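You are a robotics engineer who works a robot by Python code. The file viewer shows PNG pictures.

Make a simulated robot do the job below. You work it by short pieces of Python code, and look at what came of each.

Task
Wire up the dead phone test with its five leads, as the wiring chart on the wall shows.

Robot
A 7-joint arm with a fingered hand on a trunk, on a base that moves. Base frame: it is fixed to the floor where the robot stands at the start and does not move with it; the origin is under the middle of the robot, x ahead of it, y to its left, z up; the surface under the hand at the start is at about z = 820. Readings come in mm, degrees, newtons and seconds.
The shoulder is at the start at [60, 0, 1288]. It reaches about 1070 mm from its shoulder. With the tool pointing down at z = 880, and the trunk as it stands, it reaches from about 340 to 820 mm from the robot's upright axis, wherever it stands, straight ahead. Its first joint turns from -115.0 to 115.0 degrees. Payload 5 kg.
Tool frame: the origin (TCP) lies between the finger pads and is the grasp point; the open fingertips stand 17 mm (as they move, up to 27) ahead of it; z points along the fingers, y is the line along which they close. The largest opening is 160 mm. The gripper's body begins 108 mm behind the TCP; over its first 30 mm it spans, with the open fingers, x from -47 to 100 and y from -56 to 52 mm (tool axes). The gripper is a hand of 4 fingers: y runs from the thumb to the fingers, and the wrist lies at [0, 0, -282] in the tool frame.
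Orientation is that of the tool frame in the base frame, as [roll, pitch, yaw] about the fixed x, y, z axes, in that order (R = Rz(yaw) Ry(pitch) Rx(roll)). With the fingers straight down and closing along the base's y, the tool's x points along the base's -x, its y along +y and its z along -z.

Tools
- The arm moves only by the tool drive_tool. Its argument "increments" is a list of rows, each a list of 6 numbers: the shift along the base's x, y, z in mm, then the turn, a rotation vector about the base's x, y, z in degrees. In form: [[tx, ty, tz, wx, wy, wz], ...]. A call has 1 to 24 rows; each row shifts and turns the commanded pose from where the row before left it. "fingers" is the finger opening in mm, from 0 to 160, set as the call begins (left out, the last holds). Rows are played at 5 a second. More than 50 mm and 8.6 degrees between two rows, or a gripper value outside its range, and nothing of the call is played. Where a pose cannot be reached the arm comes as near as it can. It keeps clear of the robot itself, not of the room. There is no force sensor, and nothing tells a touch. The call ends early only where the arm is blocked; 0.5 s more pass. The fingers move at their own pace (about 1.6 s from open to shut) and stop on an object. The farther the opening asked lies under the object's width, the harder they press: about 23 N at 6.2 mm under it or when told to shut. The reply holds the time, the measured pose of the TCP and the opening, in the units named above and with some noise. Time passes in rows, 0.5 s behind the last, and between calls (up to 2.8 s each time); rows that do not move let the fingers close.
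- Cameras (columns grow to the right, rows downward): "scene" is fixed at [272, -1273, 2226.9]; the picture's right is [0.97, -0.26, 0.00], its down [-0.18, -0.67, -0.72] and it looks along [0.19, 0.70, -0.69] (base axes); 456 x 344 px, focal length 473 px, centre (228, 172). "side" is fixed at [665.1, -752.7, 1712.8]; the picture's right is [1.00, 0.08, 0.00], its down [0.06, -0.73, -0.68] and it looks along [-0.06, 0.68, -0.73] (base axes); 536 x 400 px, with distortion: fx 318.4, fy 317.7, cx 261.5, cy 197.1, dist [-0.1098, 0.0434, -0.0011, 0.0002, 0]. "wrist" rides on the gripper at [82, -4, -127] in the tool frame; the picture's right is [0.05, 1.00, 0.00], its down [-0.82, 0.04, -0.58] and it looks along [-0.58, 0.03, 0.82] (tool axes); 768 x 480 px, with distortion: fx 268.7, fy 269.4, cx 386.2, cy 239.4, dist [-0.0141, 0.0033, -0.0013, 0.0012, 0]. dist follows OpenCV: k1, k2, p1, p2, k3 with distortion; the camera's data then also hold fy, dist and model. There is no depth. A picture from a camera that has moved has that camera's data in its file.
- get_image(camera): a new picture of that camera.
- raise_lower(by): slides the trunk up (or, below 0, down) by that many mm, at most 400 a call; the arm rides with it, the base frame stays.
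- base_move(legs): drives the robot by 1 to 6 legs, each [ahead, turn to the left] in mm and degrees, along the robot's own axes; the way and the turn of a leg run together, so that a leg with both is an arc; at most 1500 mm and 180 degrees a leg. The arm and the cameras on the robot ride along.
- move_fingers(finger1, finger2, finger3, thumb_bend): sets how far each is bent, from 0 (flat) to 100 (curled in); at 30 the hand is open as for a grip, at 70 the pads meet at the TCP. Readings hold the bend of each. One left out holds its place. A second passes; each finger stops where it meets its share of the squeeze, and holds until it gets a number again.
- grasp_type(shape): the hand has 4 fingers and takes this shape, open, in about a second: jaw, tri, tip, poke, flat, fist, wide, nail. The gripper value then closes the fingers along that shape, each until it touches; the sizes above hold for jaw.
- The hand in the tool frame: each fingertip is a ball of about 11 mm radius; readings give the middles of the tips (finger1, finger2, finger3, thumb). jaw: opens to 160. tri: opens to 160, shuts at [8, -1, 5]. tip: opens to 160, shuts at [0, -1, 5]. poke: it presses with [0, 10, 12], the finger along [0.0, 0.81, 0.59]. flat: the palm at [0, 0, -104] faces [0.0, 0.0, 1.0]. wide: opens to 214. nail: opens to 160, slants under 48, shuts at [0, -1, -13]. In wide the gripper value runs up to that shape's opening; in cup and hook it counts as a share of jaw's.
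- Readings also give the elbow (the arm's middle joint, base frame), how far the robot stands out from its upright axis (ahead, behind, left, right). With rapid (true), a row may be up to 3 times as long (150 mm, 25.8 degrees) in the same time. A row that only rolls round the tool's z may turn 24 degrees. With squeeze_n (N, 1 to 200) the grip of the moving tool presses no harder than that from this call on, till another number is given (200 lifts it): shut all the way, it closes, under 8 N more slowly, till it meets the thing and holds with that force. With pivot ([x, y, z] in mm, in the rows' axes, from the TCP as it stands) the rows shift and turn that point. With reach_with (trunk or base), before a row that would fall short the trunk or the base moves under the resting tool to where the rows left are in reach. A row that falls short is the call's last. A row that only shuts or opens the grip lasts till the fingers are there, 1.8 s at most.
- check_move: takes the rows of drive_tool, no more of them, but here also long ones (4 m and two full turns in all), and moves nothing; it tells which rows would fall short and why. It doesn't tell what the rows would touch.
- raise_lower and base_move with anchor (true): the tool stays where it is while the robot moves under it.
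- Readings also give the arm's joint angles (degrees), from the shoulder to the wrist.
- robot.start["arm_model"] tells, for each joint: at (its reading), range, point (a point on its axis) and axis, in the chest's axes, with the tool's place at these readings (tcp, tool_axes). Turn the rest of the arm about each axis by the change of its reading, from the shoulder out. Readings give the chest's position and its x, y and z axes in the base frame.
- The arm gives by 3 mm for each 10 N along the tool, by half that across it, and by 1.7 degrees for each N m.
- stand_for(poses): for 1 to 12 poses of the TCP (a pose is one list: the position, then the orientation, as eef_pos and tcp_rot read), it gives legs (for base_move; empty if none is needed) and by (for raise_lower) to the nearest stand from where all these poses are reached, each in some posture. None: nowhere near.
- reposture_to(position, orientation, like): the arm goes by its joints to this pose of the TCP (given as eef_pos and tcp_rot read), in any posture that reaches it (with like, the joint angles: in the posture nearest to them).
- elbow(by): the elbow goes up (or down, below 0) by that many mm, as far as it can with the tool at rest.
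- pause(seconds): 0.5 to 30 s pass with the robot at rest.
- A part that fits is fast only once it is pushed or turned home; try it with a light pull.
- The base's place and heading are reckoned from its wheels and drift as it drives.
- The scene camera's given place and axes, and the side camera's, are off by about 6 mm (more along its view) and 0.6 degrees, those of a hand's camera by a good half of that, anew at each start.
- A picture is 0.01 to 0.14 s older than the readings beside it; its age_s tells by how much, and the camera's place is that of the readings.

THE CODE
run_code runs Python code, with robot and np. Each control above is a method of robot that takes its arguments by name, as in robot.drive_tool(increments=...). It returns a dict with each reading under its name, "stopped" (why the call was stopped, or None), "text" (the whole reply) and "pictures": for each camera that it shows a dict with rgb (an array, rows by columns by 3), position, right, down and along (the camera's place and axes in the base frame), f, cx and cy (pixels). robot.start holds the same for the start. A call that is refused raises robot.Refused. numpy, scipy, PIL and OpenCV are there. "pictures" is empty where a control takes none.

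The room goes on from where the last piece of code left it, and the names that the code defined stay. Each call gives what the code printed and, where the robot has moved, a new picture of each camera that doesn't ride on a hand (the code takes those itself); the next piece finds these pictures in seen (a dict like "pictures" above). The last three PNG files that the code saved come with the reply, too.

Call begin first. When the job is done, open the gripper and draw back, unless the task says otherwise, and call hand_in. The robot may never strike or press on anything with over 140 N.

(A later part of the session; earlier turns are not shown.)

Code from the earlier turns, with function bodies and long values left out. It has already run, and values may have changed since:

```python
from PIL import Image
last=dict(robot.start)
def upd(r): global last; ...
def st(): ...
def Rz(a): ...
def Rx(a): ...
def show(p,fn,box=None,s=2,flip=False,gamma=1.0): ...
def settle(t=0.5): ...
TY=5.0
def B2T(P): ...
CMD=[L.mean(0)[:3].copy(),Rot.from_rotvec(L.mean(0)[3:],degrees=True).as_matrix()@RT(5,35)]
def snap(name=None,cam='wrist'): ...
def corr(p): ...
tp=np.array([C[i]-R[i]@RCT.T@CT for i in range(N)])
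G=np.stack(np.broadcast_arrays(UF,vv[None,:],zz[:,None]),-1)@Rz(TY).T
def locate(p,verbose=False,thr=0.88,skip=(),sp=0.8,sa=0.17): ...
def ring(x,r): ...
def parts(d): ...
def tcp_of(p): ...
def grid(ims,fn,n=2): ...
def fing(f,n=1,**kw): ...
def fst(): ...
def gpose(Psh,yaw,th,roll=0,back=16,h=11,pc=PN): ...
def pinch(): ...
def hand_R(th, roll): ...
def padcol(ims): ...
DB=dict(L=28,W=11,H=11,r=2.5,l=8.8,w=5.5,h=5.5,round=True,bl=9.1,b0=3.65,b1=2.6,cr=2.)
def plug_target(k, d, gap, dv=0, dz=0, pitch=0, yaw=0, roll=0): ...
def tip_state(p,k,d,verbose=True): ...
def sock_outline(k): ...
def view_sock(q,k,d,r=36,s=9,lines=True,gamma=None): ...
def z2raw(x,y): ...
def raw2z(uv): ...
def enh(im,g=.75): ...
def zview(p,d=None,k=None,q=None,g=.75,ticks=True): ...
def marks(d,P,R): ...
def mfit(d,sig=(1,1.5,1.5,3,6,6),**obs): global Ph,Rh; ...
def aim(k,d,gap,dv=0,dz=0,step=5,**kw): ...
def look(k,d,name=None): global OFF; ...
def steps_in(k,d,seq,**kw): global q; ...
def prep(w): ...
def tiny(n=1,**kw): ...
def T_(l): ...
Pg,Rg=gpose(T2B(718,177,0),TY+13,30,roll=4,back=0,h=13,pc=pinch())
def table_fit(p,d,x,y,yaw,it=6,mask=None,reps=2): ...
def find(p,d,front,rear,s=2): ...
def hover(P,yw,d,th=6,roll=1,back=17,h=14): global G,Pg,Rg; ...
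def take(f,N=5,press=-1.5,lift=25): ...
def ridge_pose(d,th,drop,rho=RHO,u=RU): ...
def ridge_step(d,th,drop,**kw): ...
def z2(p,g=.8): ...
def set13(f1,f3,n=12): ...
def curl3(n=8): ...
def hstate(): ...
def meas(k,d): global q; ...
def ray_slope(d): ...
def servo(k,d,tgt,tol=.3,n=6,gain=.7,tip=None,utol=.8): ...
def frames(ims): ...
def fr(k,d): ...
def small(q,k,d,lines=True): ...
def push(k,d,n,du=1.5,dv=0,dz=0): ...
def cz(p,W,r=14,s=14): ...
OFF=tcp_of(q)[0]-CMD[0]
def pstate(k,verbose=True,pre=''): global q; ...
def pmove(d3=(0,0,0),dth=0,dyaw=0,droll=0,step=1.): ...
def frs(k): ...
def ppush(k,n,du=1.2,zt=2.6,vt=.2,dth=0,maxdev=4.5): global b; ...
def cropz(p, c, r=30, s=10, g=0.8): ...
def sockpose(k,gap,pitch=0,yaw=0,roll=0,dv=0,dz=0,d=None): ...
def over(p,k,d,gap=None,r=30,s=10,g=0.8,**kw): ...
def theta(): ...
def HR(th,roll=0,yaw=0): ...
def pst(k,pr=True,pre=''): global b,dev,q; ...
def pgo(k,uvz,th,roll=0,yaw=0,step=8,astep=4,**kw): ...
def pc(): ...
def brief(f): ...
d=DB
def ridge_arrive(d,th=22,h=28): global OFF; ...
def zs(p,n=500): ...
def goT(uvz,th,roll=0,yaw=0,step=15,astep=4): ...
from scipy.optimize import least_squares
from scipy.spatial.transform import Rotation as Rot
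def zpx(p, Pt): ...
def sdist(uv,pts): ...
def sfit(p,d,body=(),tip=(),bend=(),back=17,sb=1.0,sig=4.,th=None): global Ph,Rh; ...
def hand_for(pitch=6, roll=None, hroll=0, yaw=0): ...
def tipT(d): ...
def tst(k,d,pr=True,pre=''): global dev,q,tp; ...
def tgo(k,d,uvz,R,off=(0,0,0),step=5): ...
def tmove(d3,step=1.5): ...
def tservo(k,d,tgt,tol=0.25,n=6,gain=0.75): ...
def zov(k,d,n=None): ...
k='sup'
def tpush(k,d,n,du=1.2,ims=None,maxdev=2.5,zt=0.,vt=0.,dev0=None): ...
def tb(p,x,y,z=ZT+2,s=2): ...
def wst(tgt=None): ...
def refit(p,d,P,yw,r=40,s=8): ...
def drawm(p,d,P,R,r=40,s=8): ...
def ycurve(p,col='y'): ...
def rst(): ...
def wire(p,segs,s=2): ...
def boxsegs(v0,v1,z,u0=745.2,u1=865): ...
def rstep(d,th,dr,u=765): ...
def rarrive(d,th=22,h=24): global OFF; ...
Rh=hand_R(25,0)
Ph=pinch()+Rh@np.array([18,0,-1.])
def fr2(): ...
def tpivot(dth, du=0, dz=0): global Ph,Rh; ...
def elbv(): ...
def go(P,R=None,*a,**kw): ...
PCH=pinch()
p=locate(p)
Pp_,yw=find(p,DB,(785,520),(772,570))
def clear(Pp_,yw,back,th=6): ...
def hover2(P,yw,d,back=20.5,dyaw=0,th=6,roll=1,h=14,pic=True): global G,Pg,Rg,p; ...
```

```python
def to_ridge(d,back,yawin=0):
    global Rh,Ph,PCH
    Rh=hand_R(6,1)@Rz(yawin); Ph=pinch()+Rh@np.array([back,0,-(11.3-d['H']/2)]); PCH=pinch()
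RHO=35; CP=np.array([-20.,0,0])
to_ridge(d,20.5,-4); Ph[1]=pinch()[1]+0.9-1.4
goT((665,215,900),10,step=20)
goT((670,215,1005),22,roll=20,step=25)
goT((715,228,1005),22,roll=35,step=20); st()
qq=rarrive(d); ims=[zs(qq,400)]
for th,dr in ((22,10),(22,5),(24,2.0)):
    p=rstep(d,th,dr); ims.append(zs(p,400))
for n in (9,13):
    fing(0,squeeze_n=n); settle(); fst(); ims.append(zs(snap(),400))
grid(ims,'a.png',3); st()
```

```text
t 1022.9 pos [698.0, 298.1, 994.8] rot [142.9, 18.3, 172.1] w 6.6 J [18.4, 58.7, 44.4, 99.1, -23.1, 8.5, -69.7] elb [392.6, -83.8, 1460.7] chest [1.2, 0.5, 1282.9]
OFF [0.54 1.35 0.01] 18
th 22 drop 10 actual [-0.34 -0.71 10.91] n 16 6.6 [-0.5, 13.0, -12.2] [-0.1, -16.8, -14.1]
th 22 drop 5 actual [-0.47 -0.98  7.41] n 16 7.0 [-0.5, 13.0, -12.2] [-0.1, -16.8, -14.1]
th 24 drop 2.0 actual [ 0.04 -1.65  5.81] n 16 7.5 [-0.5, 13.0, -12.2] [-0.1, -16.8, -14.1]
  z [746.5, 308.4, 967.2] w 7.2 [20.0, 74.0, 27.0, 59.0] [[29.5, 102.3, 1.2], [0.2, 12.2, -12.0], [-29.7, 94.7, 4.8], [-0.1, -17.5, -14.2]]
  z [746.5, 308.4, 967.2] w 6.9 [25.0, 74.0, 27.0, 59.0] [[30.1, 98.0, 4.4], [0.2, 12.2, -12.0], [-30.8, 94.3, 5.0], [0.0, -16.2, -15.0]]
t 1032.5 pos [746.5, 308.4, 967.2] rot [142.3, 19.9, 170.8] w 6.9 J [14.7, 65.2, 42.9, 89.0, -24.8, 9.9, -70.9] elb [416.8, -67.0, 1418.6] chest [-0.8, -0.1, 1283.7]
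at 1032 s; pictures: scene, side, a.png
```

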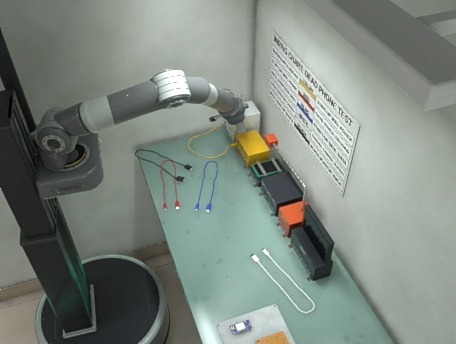

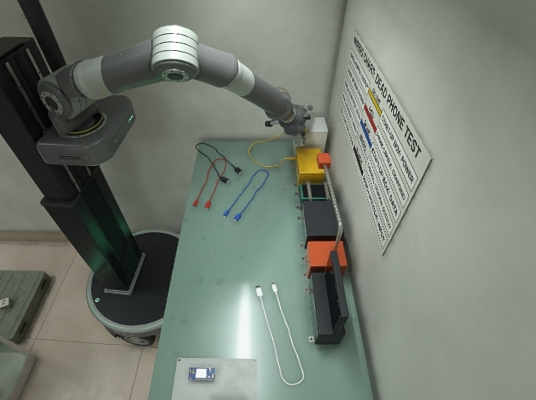

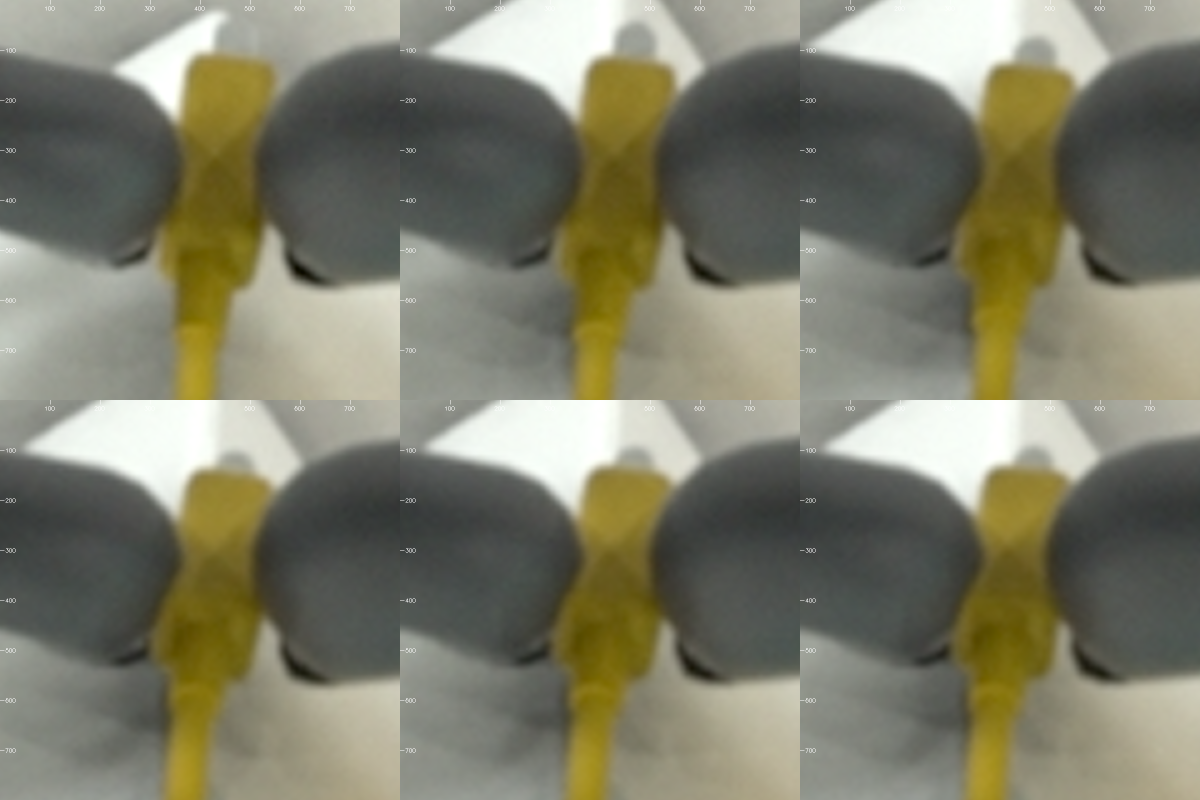

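```python
fing(0,squeeze_n=4); settle(); fst()
OFF=OFF-Rz(TY)@Rx(RHO)@np.array([0,1.3,0])
ims=[]
for th,dr in ((25,1.0),(27,-0.3),(24,-0.8)):
    p=rstep(d,th,dr); ims.append(zs(p,400))
grid(ims,'a.png',3)
```

```text
z [747.1, 308.7, 966.9] w 7.5 [24.0, 74.0, 23.0, 59.0] [[30.0, 99.1, 2.7], [0.6, 13.3, -13.0], [-30.8, 98.7, 3.3], [0.0, -17.0, -13.9]]
th 25 drop 1.0 actual [ 0.47 -0.76  4.39] n 15 7.5 [0.6, 13.3, -13.0] [-0.7, -17.9, -14.2]
th 27 drop -0.3 actual [-0.1  -0.14  3.53] n 15 7.4 [0.6, 13.3, -13.0] [-0.7, -17.9, -14.2]
th 24 drop -0.8 actual [ 0.24 -0.06  3.27] n 15 7.5 [0.6, 13.3, -13.0] [-0.7, -17.9, -14.2]
at 1037 s; pictures: scene, side, a.png
```

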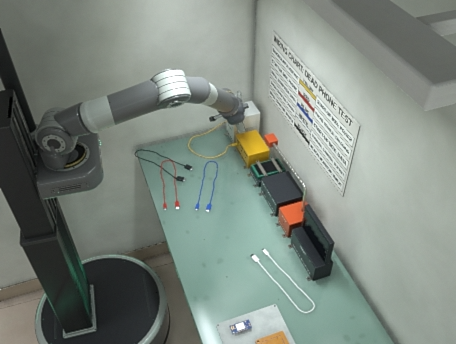

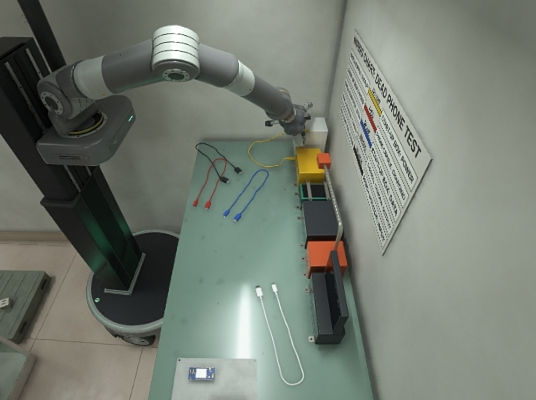

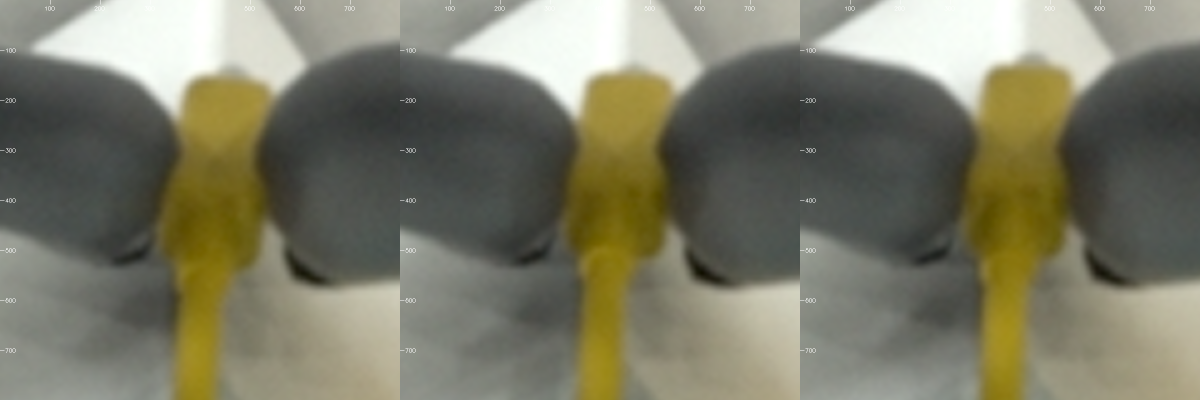

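```python
ims=[]
p=rstep(d,24,0.8)
for n in (9,13,16):
    fing(0,n=5,squeeze_n=n); settle(); fst(); ims.append(zs(snap(),400))
grid(ims,'a.png',3)
```

```text
th 24 drop 0.8 actual [0.09 0.02 3.55] n 15 7.3 [0.6, 13.3, -13.0] [-0.7, -17.9, -14.2]
  z [746.7, 311.2, 967.0] w 6.8 [27.0, 74.0, 27.0, 59.0] [[29.9, 95.7, 4.0], [0.0, 11.9, -12.0], [-29.8, 95.5, 3.6], [0.6, -16.5, -14.7]]
  z [746.2, 311.2, 967.2] w 6.2 [27.0, 74.0, 27.0, 59.0] [[29.9, 95.7, 4.0], [0.0, 11.9, -12.0], [-29.8, 95.5, 3.6], [-0.2, -16.6, -14.4]]
  z [746.2, 311.1, 967.2] w 6.0 [27.0, 74.0, 28.0, 87.0] [[29.9, 95.7, 4.0], [0.0, 11.9, -12.0], [-29.7, 93.4, 4.8], [-0.2, -16.6, -14.4]]
at 1043 s; pictures: scene, side, a.png
```

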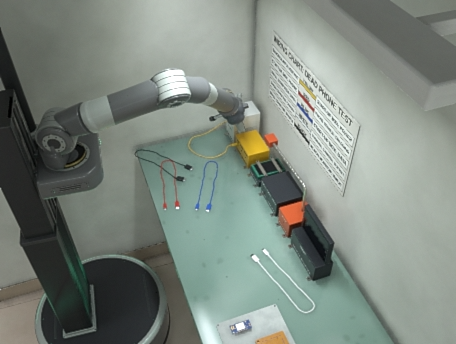

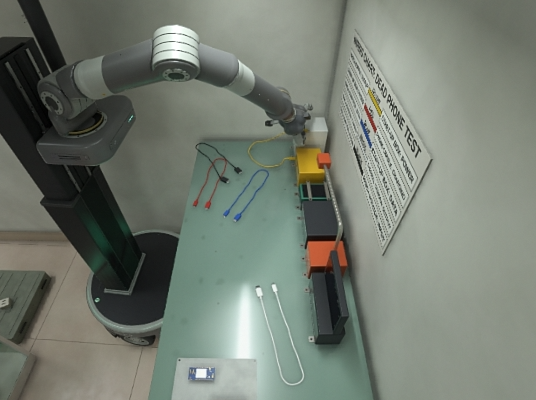

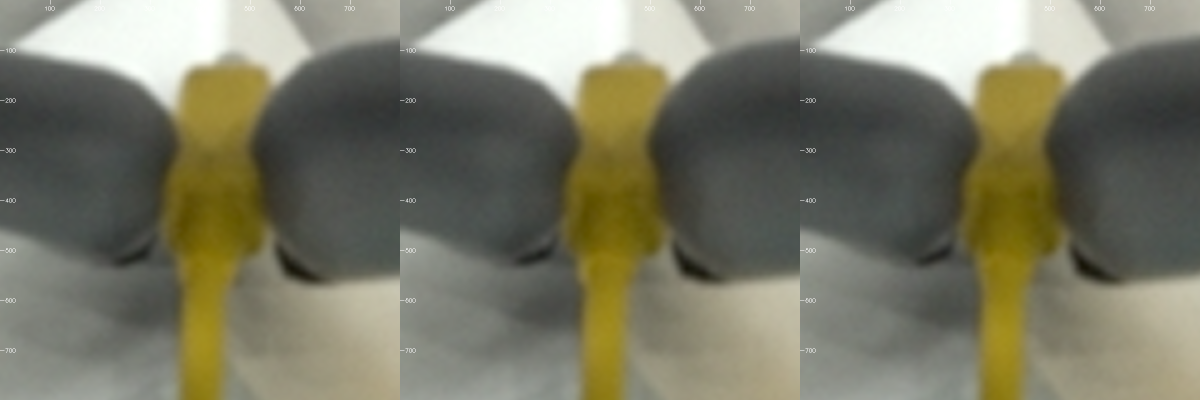

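```python
ims=[]
for th in (32,40,48,56):
    p=rstep(d,th,1.0); ims.append(zs(p,400))
grid(ims,'a.png',4); st(); fst()
```

```text
th 32 drop 1.0 actual [-0.09  0.24  3.16] n 15 5.8 [0.0, 11.9, -12.0] [-0.2, -16.6, -14.4]
th 40 drop 1.0 actual [-0.43 -0.    3.8 ] n 10 5.8 [0.0, 11.9, -12.0] [-0.2, -16.6, -14.4]
th 48 drop 1.0 actual [ 0.09 -0.1   4.09] n 7 5.8 [0.0, 11.9, -12.0] [-0.2, -16.6, -14.4]
th 56 drop 1.0 actual [ 0.3  -0.25  4.26] n 6 5.8 [0.0, 11.9, -12.0] [-0.2, -16.6, -14.4]
t 1049.6 pos [751.5, 307.8, 971.3] rot [128.7, 42.9, 144.6] w 5.8 J [-3.0, 60.5, 23.7, 104.8, 13.7, -51.2, -59.7] elb [413.3, 36.2, 1444.1] chest [0.2, -1.1, 1282.1]
  z [751.5, 307.8, 971.3] w 5.8 [27.0, 74.0, 28.0, 87.0] [[29.9, 95.7, 4.0], [0.0, 11.9, -12.0], [-29.7, 93.4, 4.8], [-0.2, -16.6, -14.4]]
at 1050 s; pictures: scene, side, a.png
```

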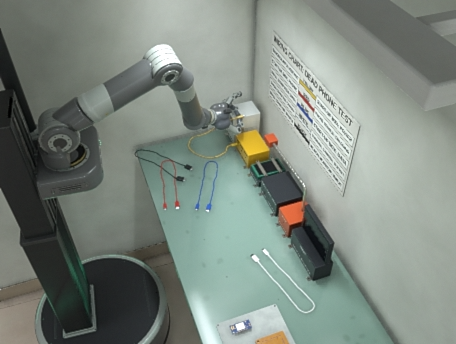

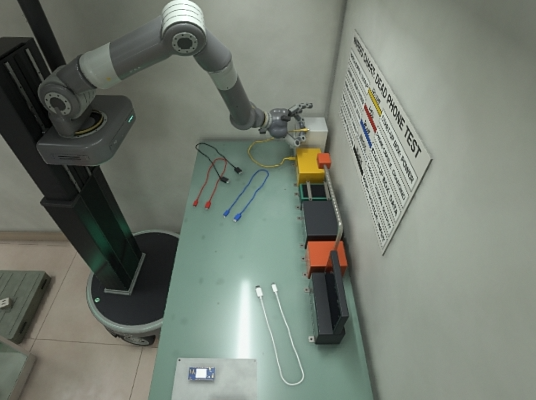

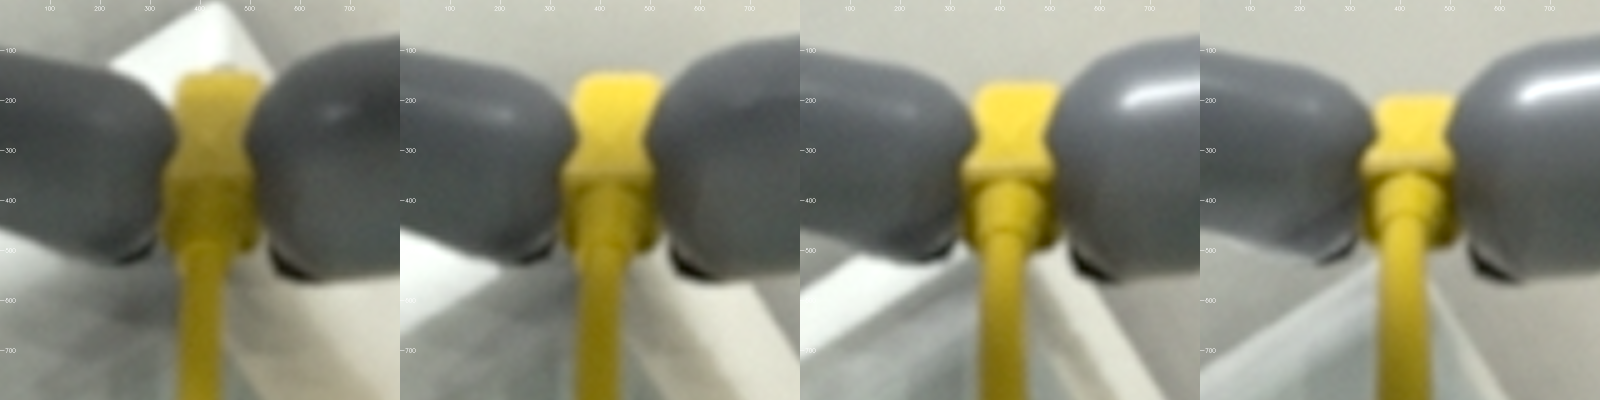

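```python
ims=[]
for th in (62,68):
    p=rstep(d,th,1.0); ims.append(zs(p,400))
grid(ims,'a.png',4); st(); fst(); show(p,'w.png',None,1.2,True)
```

```text
th 62 drop 1.0 actual [-0.53 -0.7   4.23] n 6 5.8 [0.0, 11.9, -12.0] [-0.2, -16.6, -14.4]
th 68 drop 1.0 actual [-0.02 -0.21  4.11] n 5 5.8 [0.0, 11.9, -12.0] [-0.2, -16.6, -14.4]
t 1052.4 pos [753.3, 307.1, 973.9] rot [118.3, 49.7, 130.5] w 5.8 J [-6.0, 65.7, 24.3, 104.5, 25.6, -71.8, -57.6] elb [424.0, 51.7, 1410.0] chest [0.2, -1.2, 1282.1]
  z [753.3, 307.1, 973.9] w 5.8 [27.0, 74.0, 28.0, 87.0] [[29.9, 95.7, 4.0], [0.0, 11.9, -12.0], [-29.7, 93.4, 4.8], [-0.2, -16.6, -14.4]]
at 1052 s; pictures: scene, side, a.png, w.png
```

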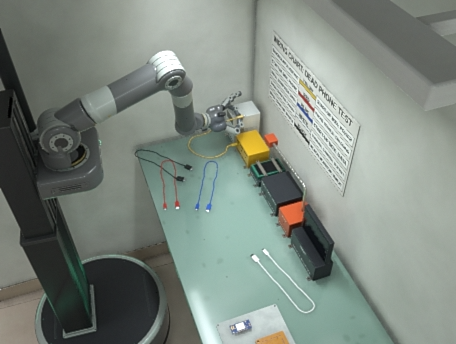

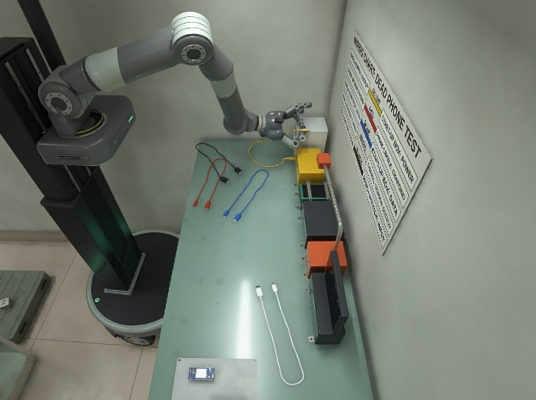

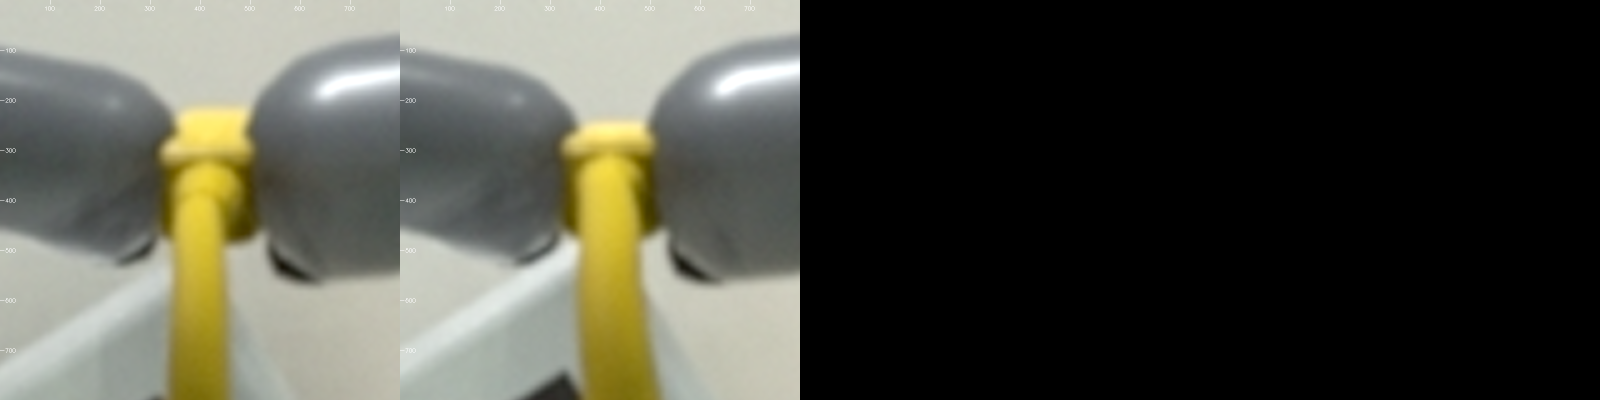

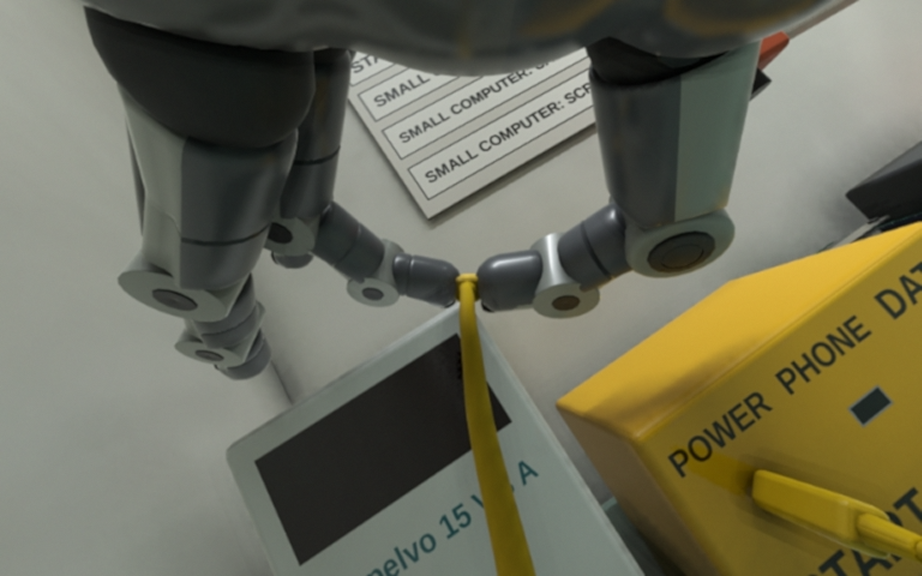

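```python
curl3(18); curl3(2); settle(); fst(); p=snap(); ims=[zs(p,400)]
for th in (58,48,38,30):
    p=rstep(d,th,1.5); ims.append(zs(p,400))
grid(ims,'a.png',3); st(); fst()
```

```text
curl3 9  z [753.4, 306.6, 974.3] w 100.8 [27.0, 73.0, 97.0, 57.0] [[29.9, 95.7, 4.0], [0.9, 13.1, -11.2], [-30.7, -26.7, -46.9], [-0.8, -14.6, -14.1]]
curl3 1  z [754.2, 308.2, 973.6] w 102.8 [27.0, 74.0, 100.0, 60.0] [[29.9, 95.7, 4.0], [-0.4, 10.8, -13.2], [-29.8, -25.7, -52.3], [0.0, -17.7, -15.0]]
  z [754.1, 308.4, 973.5] w 103.3 [27.0, 75.0, 100.0, 61.0] [[29.9, 95.7, 4.0], [0.0, 10.7, -13.6], [-29.8, -25.7, -52.3], [0.4, -18.5, -13.3]]
th 58 drop 1.5 actual [-0.17  0.81  3.42] n 6 103.3 [-0.5, 11.2, -14.4] [-0.4, -17.9, -13.9]
th 48 drop 1.5 actual [1.24 0.41 1.66] n 8 102.3 [0.1, 9.9, -12.5] [0.3, -17.0, -13.2]
th 38 drop 1.5 actual [-0.79  1.72  2.68] n 11 103.4 [0.2, 11.2, -14.6] [-0.1, -18.1, -13.0]
th 30 drop 1.5 actual [-0.06  1.03  3.33] n 15 102.5 [-0.2, 11.3, -13.1] [0.4, -16.7, -14.9]
t 1072.0 pos [747.3, 311.5, 967.7] rot [140.9, 24.6, 166.6] w 102.5 J [10.8, 61.9, 37.1, 93.5, -21.9, -2.7, -62.7] elb [414.0, -44.2, 1439.7] chest [0.4, -1.0, 1282.1]
  z [747.3, 311.5, 967.7] w 102.5 [27.0, 74.0, 100.0, 61.0] [[29.9, 95.7, 4.0], [-0.2, 11.3, -13.1], [-29.8, -25.7, -52.3], [0.4, -16.7, -14.9]]
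at 1072 s; pictures: scene, side, a.png
```

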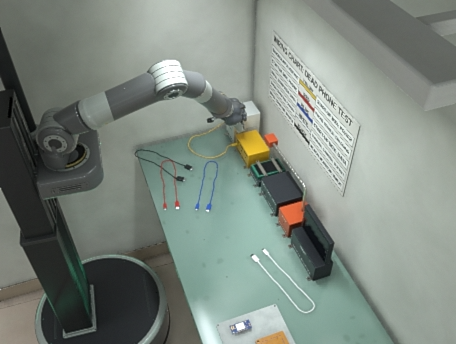

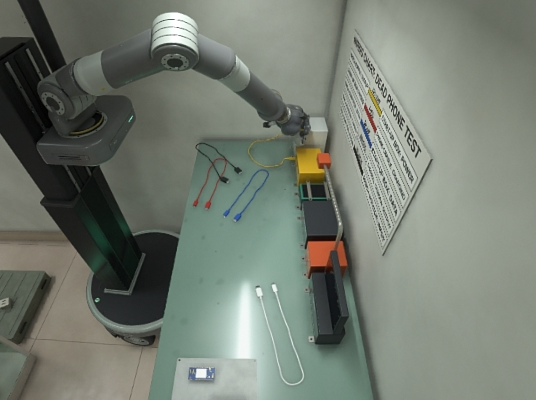

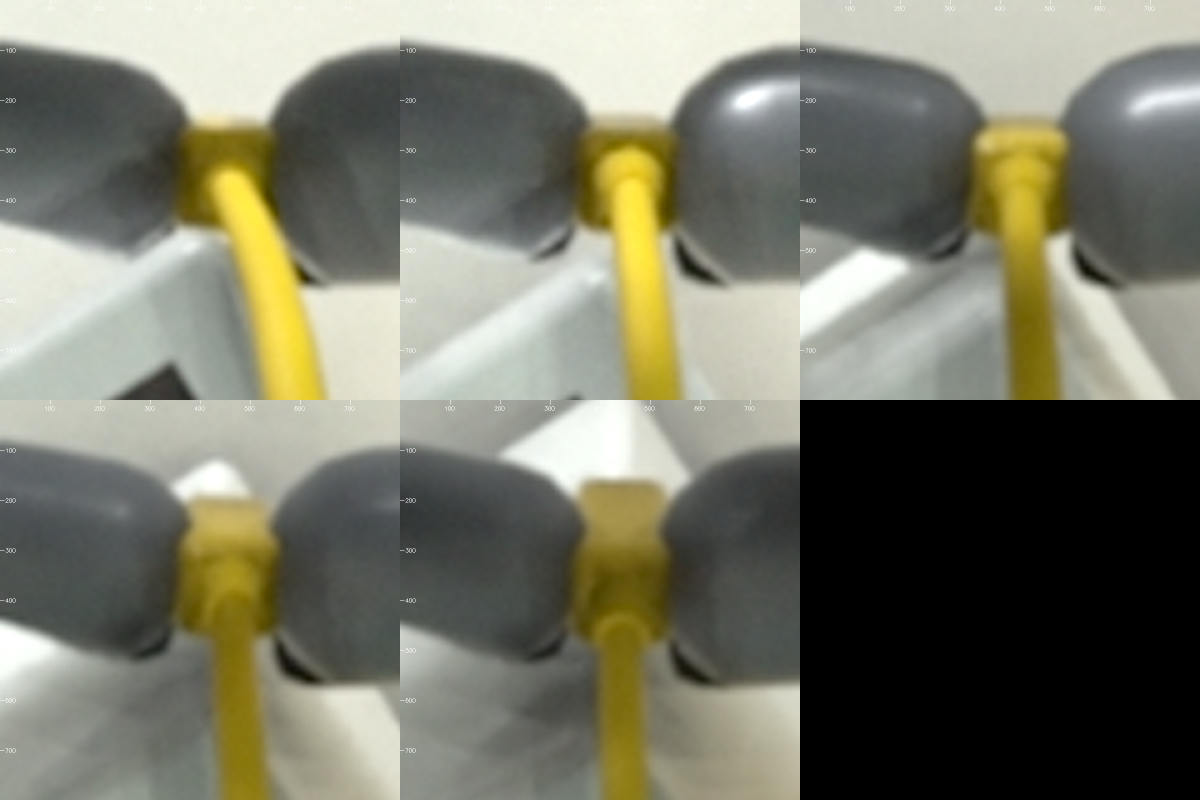

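```python
RHO=42
p=rstep(d,27,1.5); ims=[zs(p,400)]
for i in range(14):
    upd(robot.move_fingers(finger1=46))
    if last['bend'][0]>=45: break
print(i); settle(); fst(); p=snap(); ims.append(zs(p,400))
for th,dr in ((22,1),(19,1),(19,12)):
    p=rstep(d,th,dr); ims.append(zs(p,400))
grid(ims,'a.png',3); Image.fromarray(zview(p)).save('z.png')
```

```text
th 27 drop 1.5 actual [0.75 1.48 2.06] n 14 103.2 [-0.7, 10.3, -13.9] [0.2, -18.5, -14.2]
4
  z [747.6, 315.0, 968.1] w 69.4 [46.0, 74.0, 100.0, 61.0] [[29.6, 59.0, 6.0], [-0.5, 10.4, -12.8], [-29.8, -25.7, -52.3], [-0.9, -18.4, -13.9]]
th 22 drop 1 actual [0.38 0.76 1.9 ] n 14 68.6 [-0.5, 12.2, -13.0] [-0.9, -17.1, -13.7]
th 19 drop 1 actual [-0.09  0.94  1.95] n 15 68.9 [0.5, 11.9, -12.7] [-0.9, -17.1, -13.7]
th 19 drop 12 actual [ 0.86  1.48 12.58] n 15 68.8 [-0.2, 11.1, -13.5] [-0.9, -17.1, -13.7]
at 1085 s; pictures: scene, side, a.png, z.png
```

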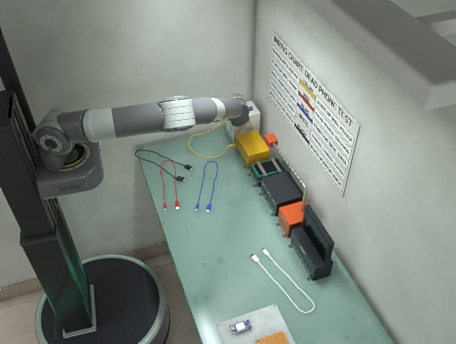

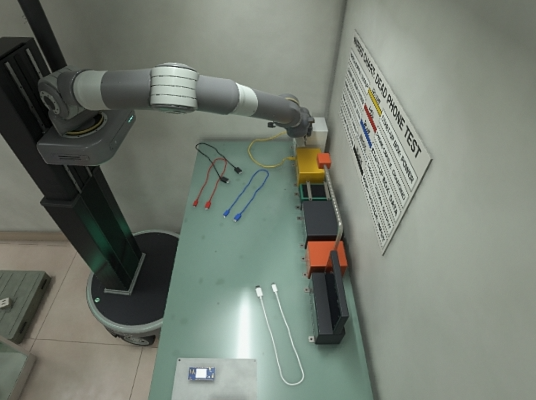

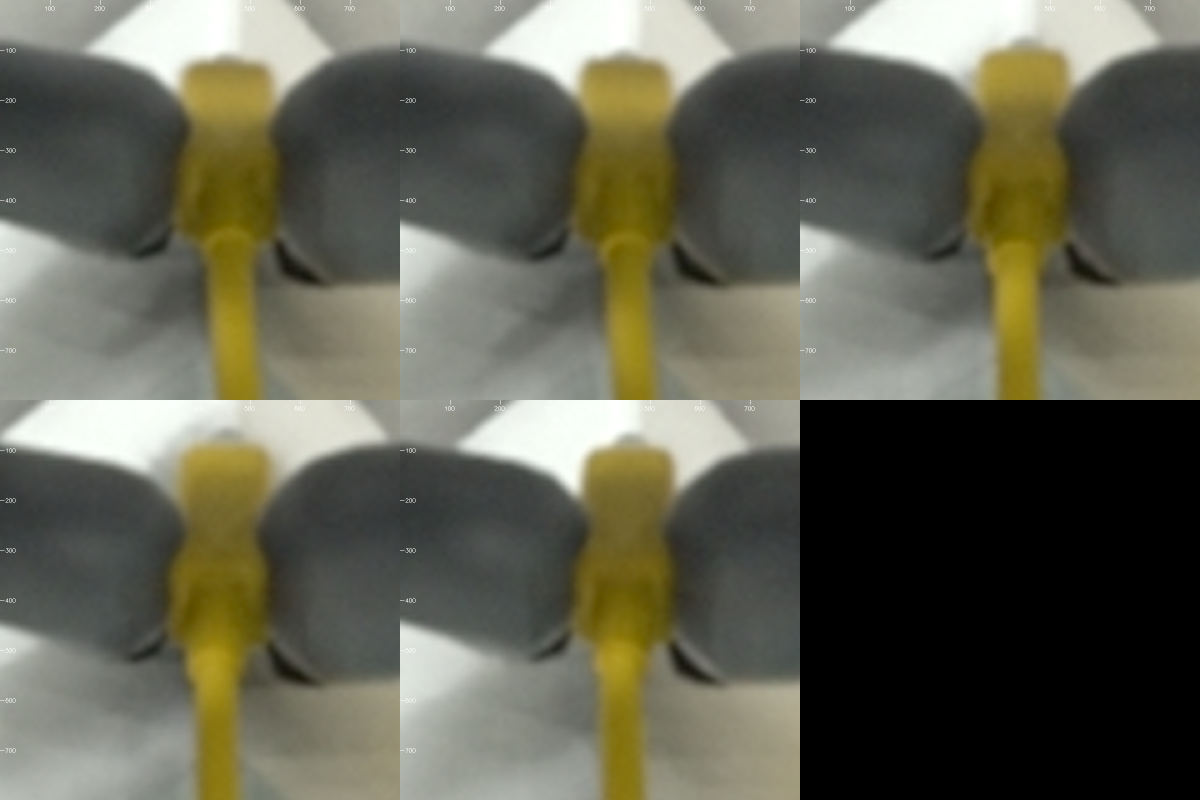

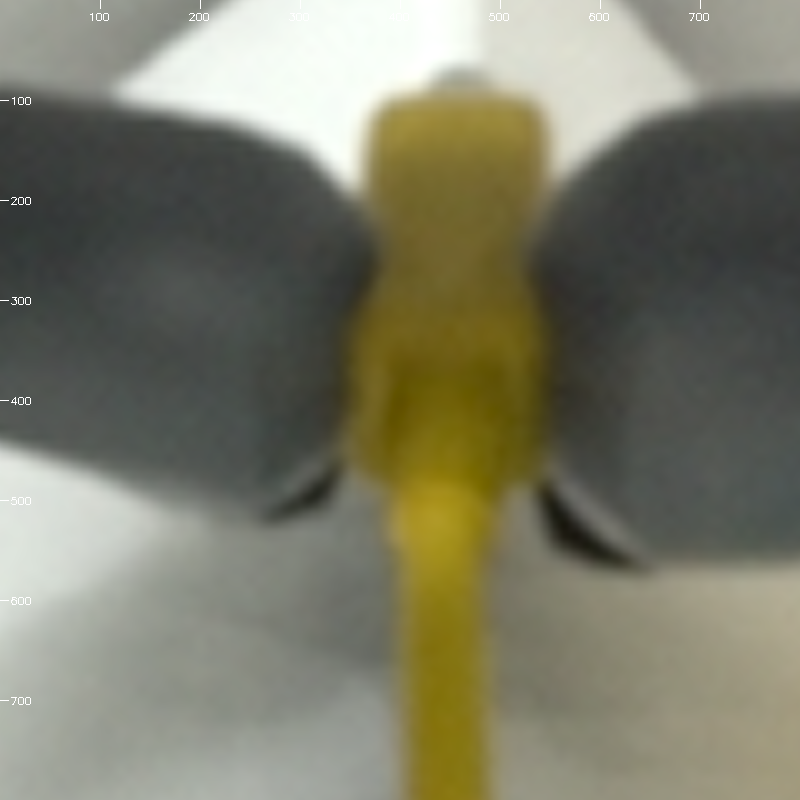

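```python
P,R=ridge_pose(d,19,28,rho=RHO); go(P,R,step=8)
PCH=pinch()
goT((695,232,995),24,roll=30,step=20); st()
goT((685,270,940),28,roll=12,step=20); st()
goT((695,291,875),29,roll=7,step=15); settle(); st(); fst()
Rh=hand_R(25,0); Ph=pinch()+Rh@np.array([22,0,-1.])
ZC=np.array([378.,240.])
q=p=snap(); Image.fromarray(np.hstack([zview(p),zview(p,d)])).save('z.png')
```

```text
t 1087.2 pos [678.2, 300.3, 984.8] rot [147.5, 20.9, 172.7] w 69.2 J [10.3, 52.6, 35.7, 103.6, -26.5, 2.1, -57.4] elb [385.9, -35.7, 1492.6] chest [0.4, -0.1, 1282.6]
t 1088.8 pos [666.5, 333.7, 928.0] rot [166.1, 27.6, 178.6] w 68.7 J [-32.2, 50.9, -3.3, 100.5, -13.6, -2.3, -46.4] elb [335.0, 170.5, 1492.3] chest [0.1, 0.0, 1282.6]
t 1090.9 pos [673.2, 354.5, 863.6] rot [172.0, 29.1, -178.4] w 69.1 J [-42.3, 61.4, -12.2, 92.1, -10.3, -1.4, -43.4] elb [329.3, 234.9, 1432.7] chest [0.0, 0.2, 1282.6]
  z [673.2, 354.5, 863.6] w 69.1 [46.0, 75.0, 100.0, 61.0] [[29.6, 59.0, 6.0], [0.4, 11.5, -13.5], [-29.8, -25.7, -52.3], [-0.9, -17.1, -13.7]]
at 1091 s; pictures: scene, side, z.png
```

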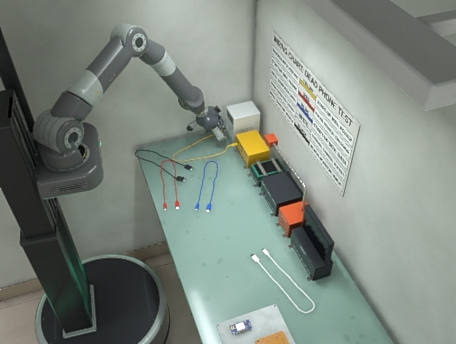

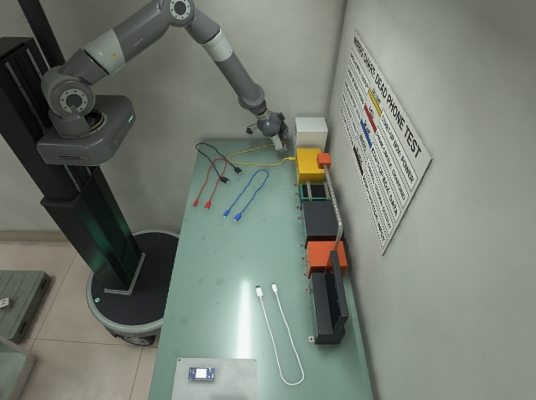

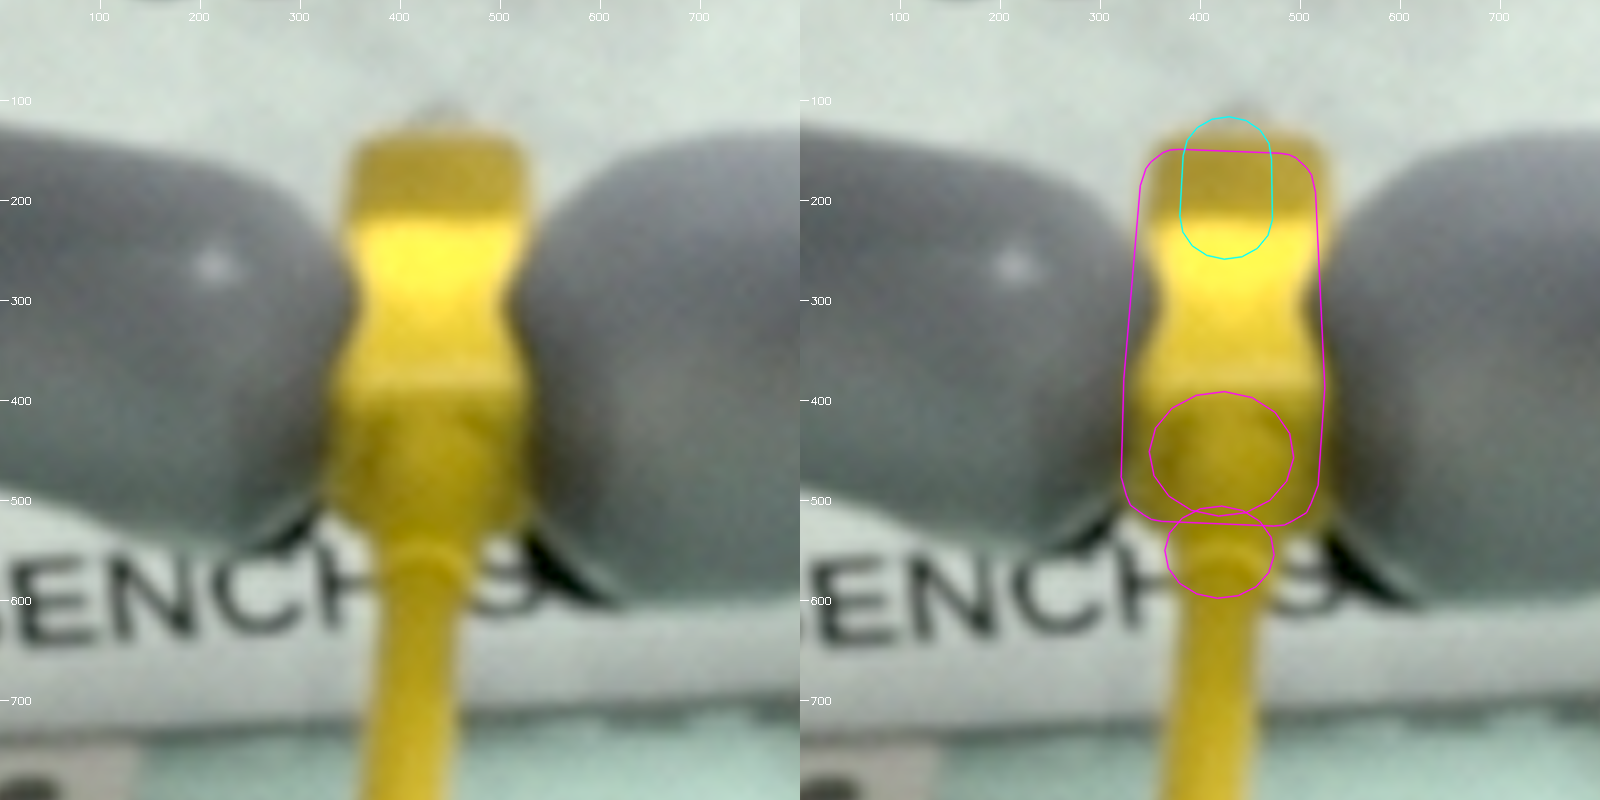

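```python
def sfit(p,d,body=(),tip=(),bend=(),back=17,sb=1.0,sig=4.,bias=3.):
    global Ph,Rh
    B,Tp,_=parts(d); R0=Rh.copy(); P0=Ph.copy(); pc_=pinch()
    be=ring(-d['L']-d['bl'],d['b1'])
    def pose(x): return P0+R0@x[:3], R0@Rot.from_rotvec(np.radians(x[3:])).as_matrix()
    def fun(x):
        P,R=pose(x); r=[]
        for pts,M,bi in ((body,B,bias),(tip,Tp,-3),(bend,be,0)):
            if len(pts): r+=list((sdist(zpx(p,M@R.T+P),pts)-bi)/sig)
        rel=R.T@(P-pc_)
        r+=[(rel[0]-back)/sb]+list(x[1:3]/4)+list(x[3:]/np.array([8,12,6]))
        return np.array(r)
    s=least_squares(fun,np.zeros(6)); Ph,Rh=pose(s.x)
    sd=np.sqrt(np.diag(np.linalg.inv(s.jac.T@s.jac)))
    print('res',(s.fun[:-6]*sig).round(0),'sd',sd.round(2)); hstate()
sfit(p,d,body=[(380,134),(490,133),(348,180),(530,180),(328,400),(323,490),(355,525),(495,533),(530,400)],tip=[(437,103),(405,120),(468,118)],bend=[(418,547)],back=21.5,sb=1.5)
RI=hand_for(6,hroll=7)
tgo(k,d,[-8,0,0],RI,off=[1,0.3,1.6]); tst(k,d)
tgo(k,d,[-2.5,0,0],RI,off=dev); tservo(k,d,[-2.5,0,0],n=3); st()
Image.fromarray(zov(k,d)).save('z.png')
```

```text
res [ 3.  7. -1.  2. -1.  3. -6. -4. -2. -5. -3. -6. -7.] sd [1.17 0.13 0.54 2.03 0.56 0.38]
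shoulder rel pinch [22.61 -0.39 -2.16] hand tilt,roll,yaw rel plug [20.53  0.52  0.56]
 tip [-8.77  0.68 -1.75] dev [ 0.23  0.98 -0.15] rpy [ 6.4 -6.2  0.3] f3 13.6 n 9 [0.4, 11.5, -13.5] [-0.9, -17.1, -13.7]
servo 1 tip [-2.76 -0.01  0.17] dev [0.7  0.27 0.  ] rpy [ 6.4 -6.3  0.3] f3 7.6 n 9 [0.4, 11.5, -13.5] [-0.9, -17.1, -13.7]
t 1095.8 pos [688.8, 356.6, 853.2] rot [172.3, 26.6, -176.9] w 68.8 J [-37.1, 63.2, -7.2, 87.1, -14.3, 3.6, -47.3] elb [353.3, 213.8, 1421.9] chest [0.0, 0.3, 1282.6]
at 1096 s; pictures: scene, side, z.png
```

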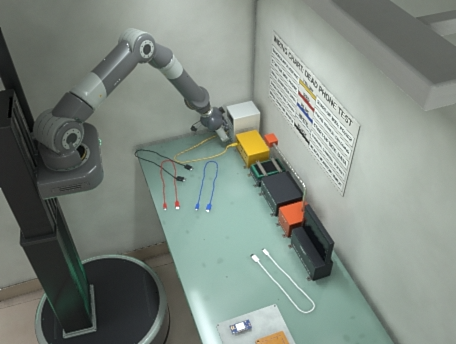

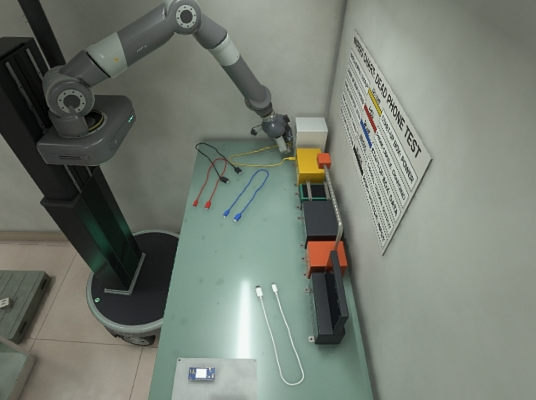

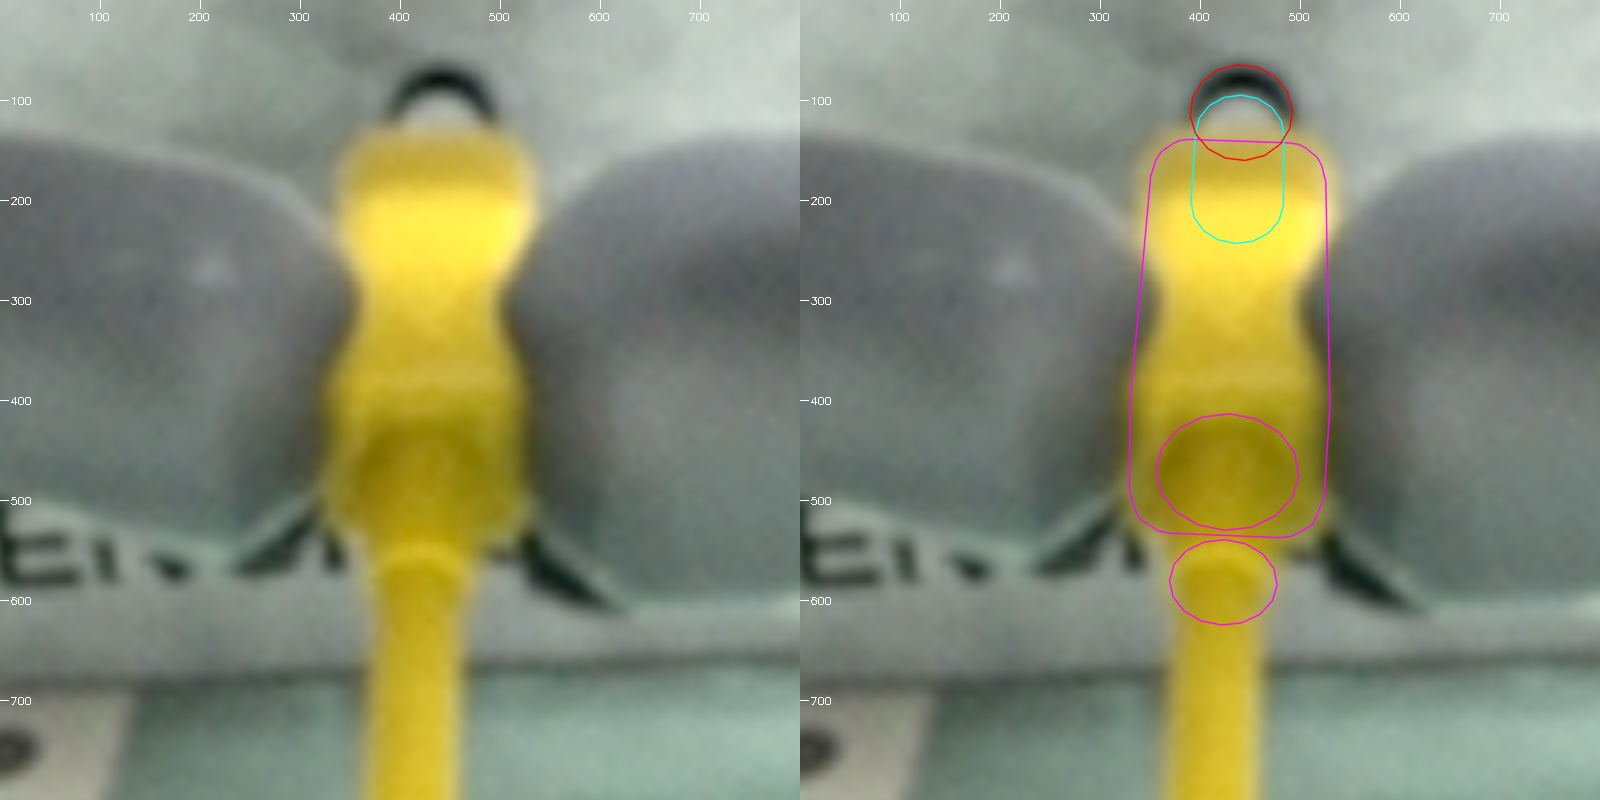

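```python
ims=[]
for i in range(8):
    tpush(k,d,1,du=1.1,ims=ims,zt=-0.3)
    if dev[0]<-2.2 or tp[0]>4.3: break
grid(ims,'a.png',4); st()
```

```text
tip [-1.96  0.19 -0.02] dev [0.4  0.46 0.1 ] rpy [ 6.4 -6.2  0.3] f3 6.8 n 9 [0.1, 11.1, -14.0] [-0.9, -17.1, -13.7]
 tip [-0.17  0.02 -0.39] dev [ 1.08  0.4  -0.1 ] rpy [ 6.4 -6.3  0.3] f3 5.0 n 9 [-0.1, 10.3, -13.4] [-0.9, -17.1, -13.7]
 tip [ 0.8  -0.05  0.4 ] dev [0.95 0.35 0.63] rpy [ 6.4 -6.3  0.3] f3 4.1 n 9 [-0.1, 10.3, -13.4] [-0.9, -17.1, -13.7]
 tip [ 1.7   0.75 -0.48] dev [0.75 1.11 0.15] rpy [ 6.4 -6.3  0.3] f3 3.1 n 7 [0.0, 9.5, -14.6] [-0.4, -16.9, -14.3]
 tip [ 3.09  0.09 -0.64] dev [ 1.05  0.86 -0.12] rpy [ 6.4 -6.3  0.3] f3 1.8 n 7 [0.0, 10.1, -13.6] [0.5, -16.8, -14.7]
 tip [ 3.67  0.17 -0.48] dev [ 0.53  0.99 -0.17] rpy [ 6.4 -6.3  0.3] f3 1.2 n 7 [-0.1, 11.4, -13.2] [-0.7, -15.7, -13.8]
 tip [ 4.36  0.01 -0.72] dev [ 0.11  0.93 -0.51] rpy [ 6.4 -6.3  0.3] f3 0.5 n 7 [0.6, 11.3, -13.3] [0.4, -15.1, -13.4]
t 1103.3 pos [694.5, 357.4, 853.3] rot [172.4, 26.8, -176.9] w 67.8 J [-36.3, 63.9, -6.8, 85.6, -14.8, 4.5, -47.8] elb [355.5, 209.1, 1418.0] chest [0.3, 0.3, 1282.8]
at 1103 s; pictures: scene, side, a.png
```

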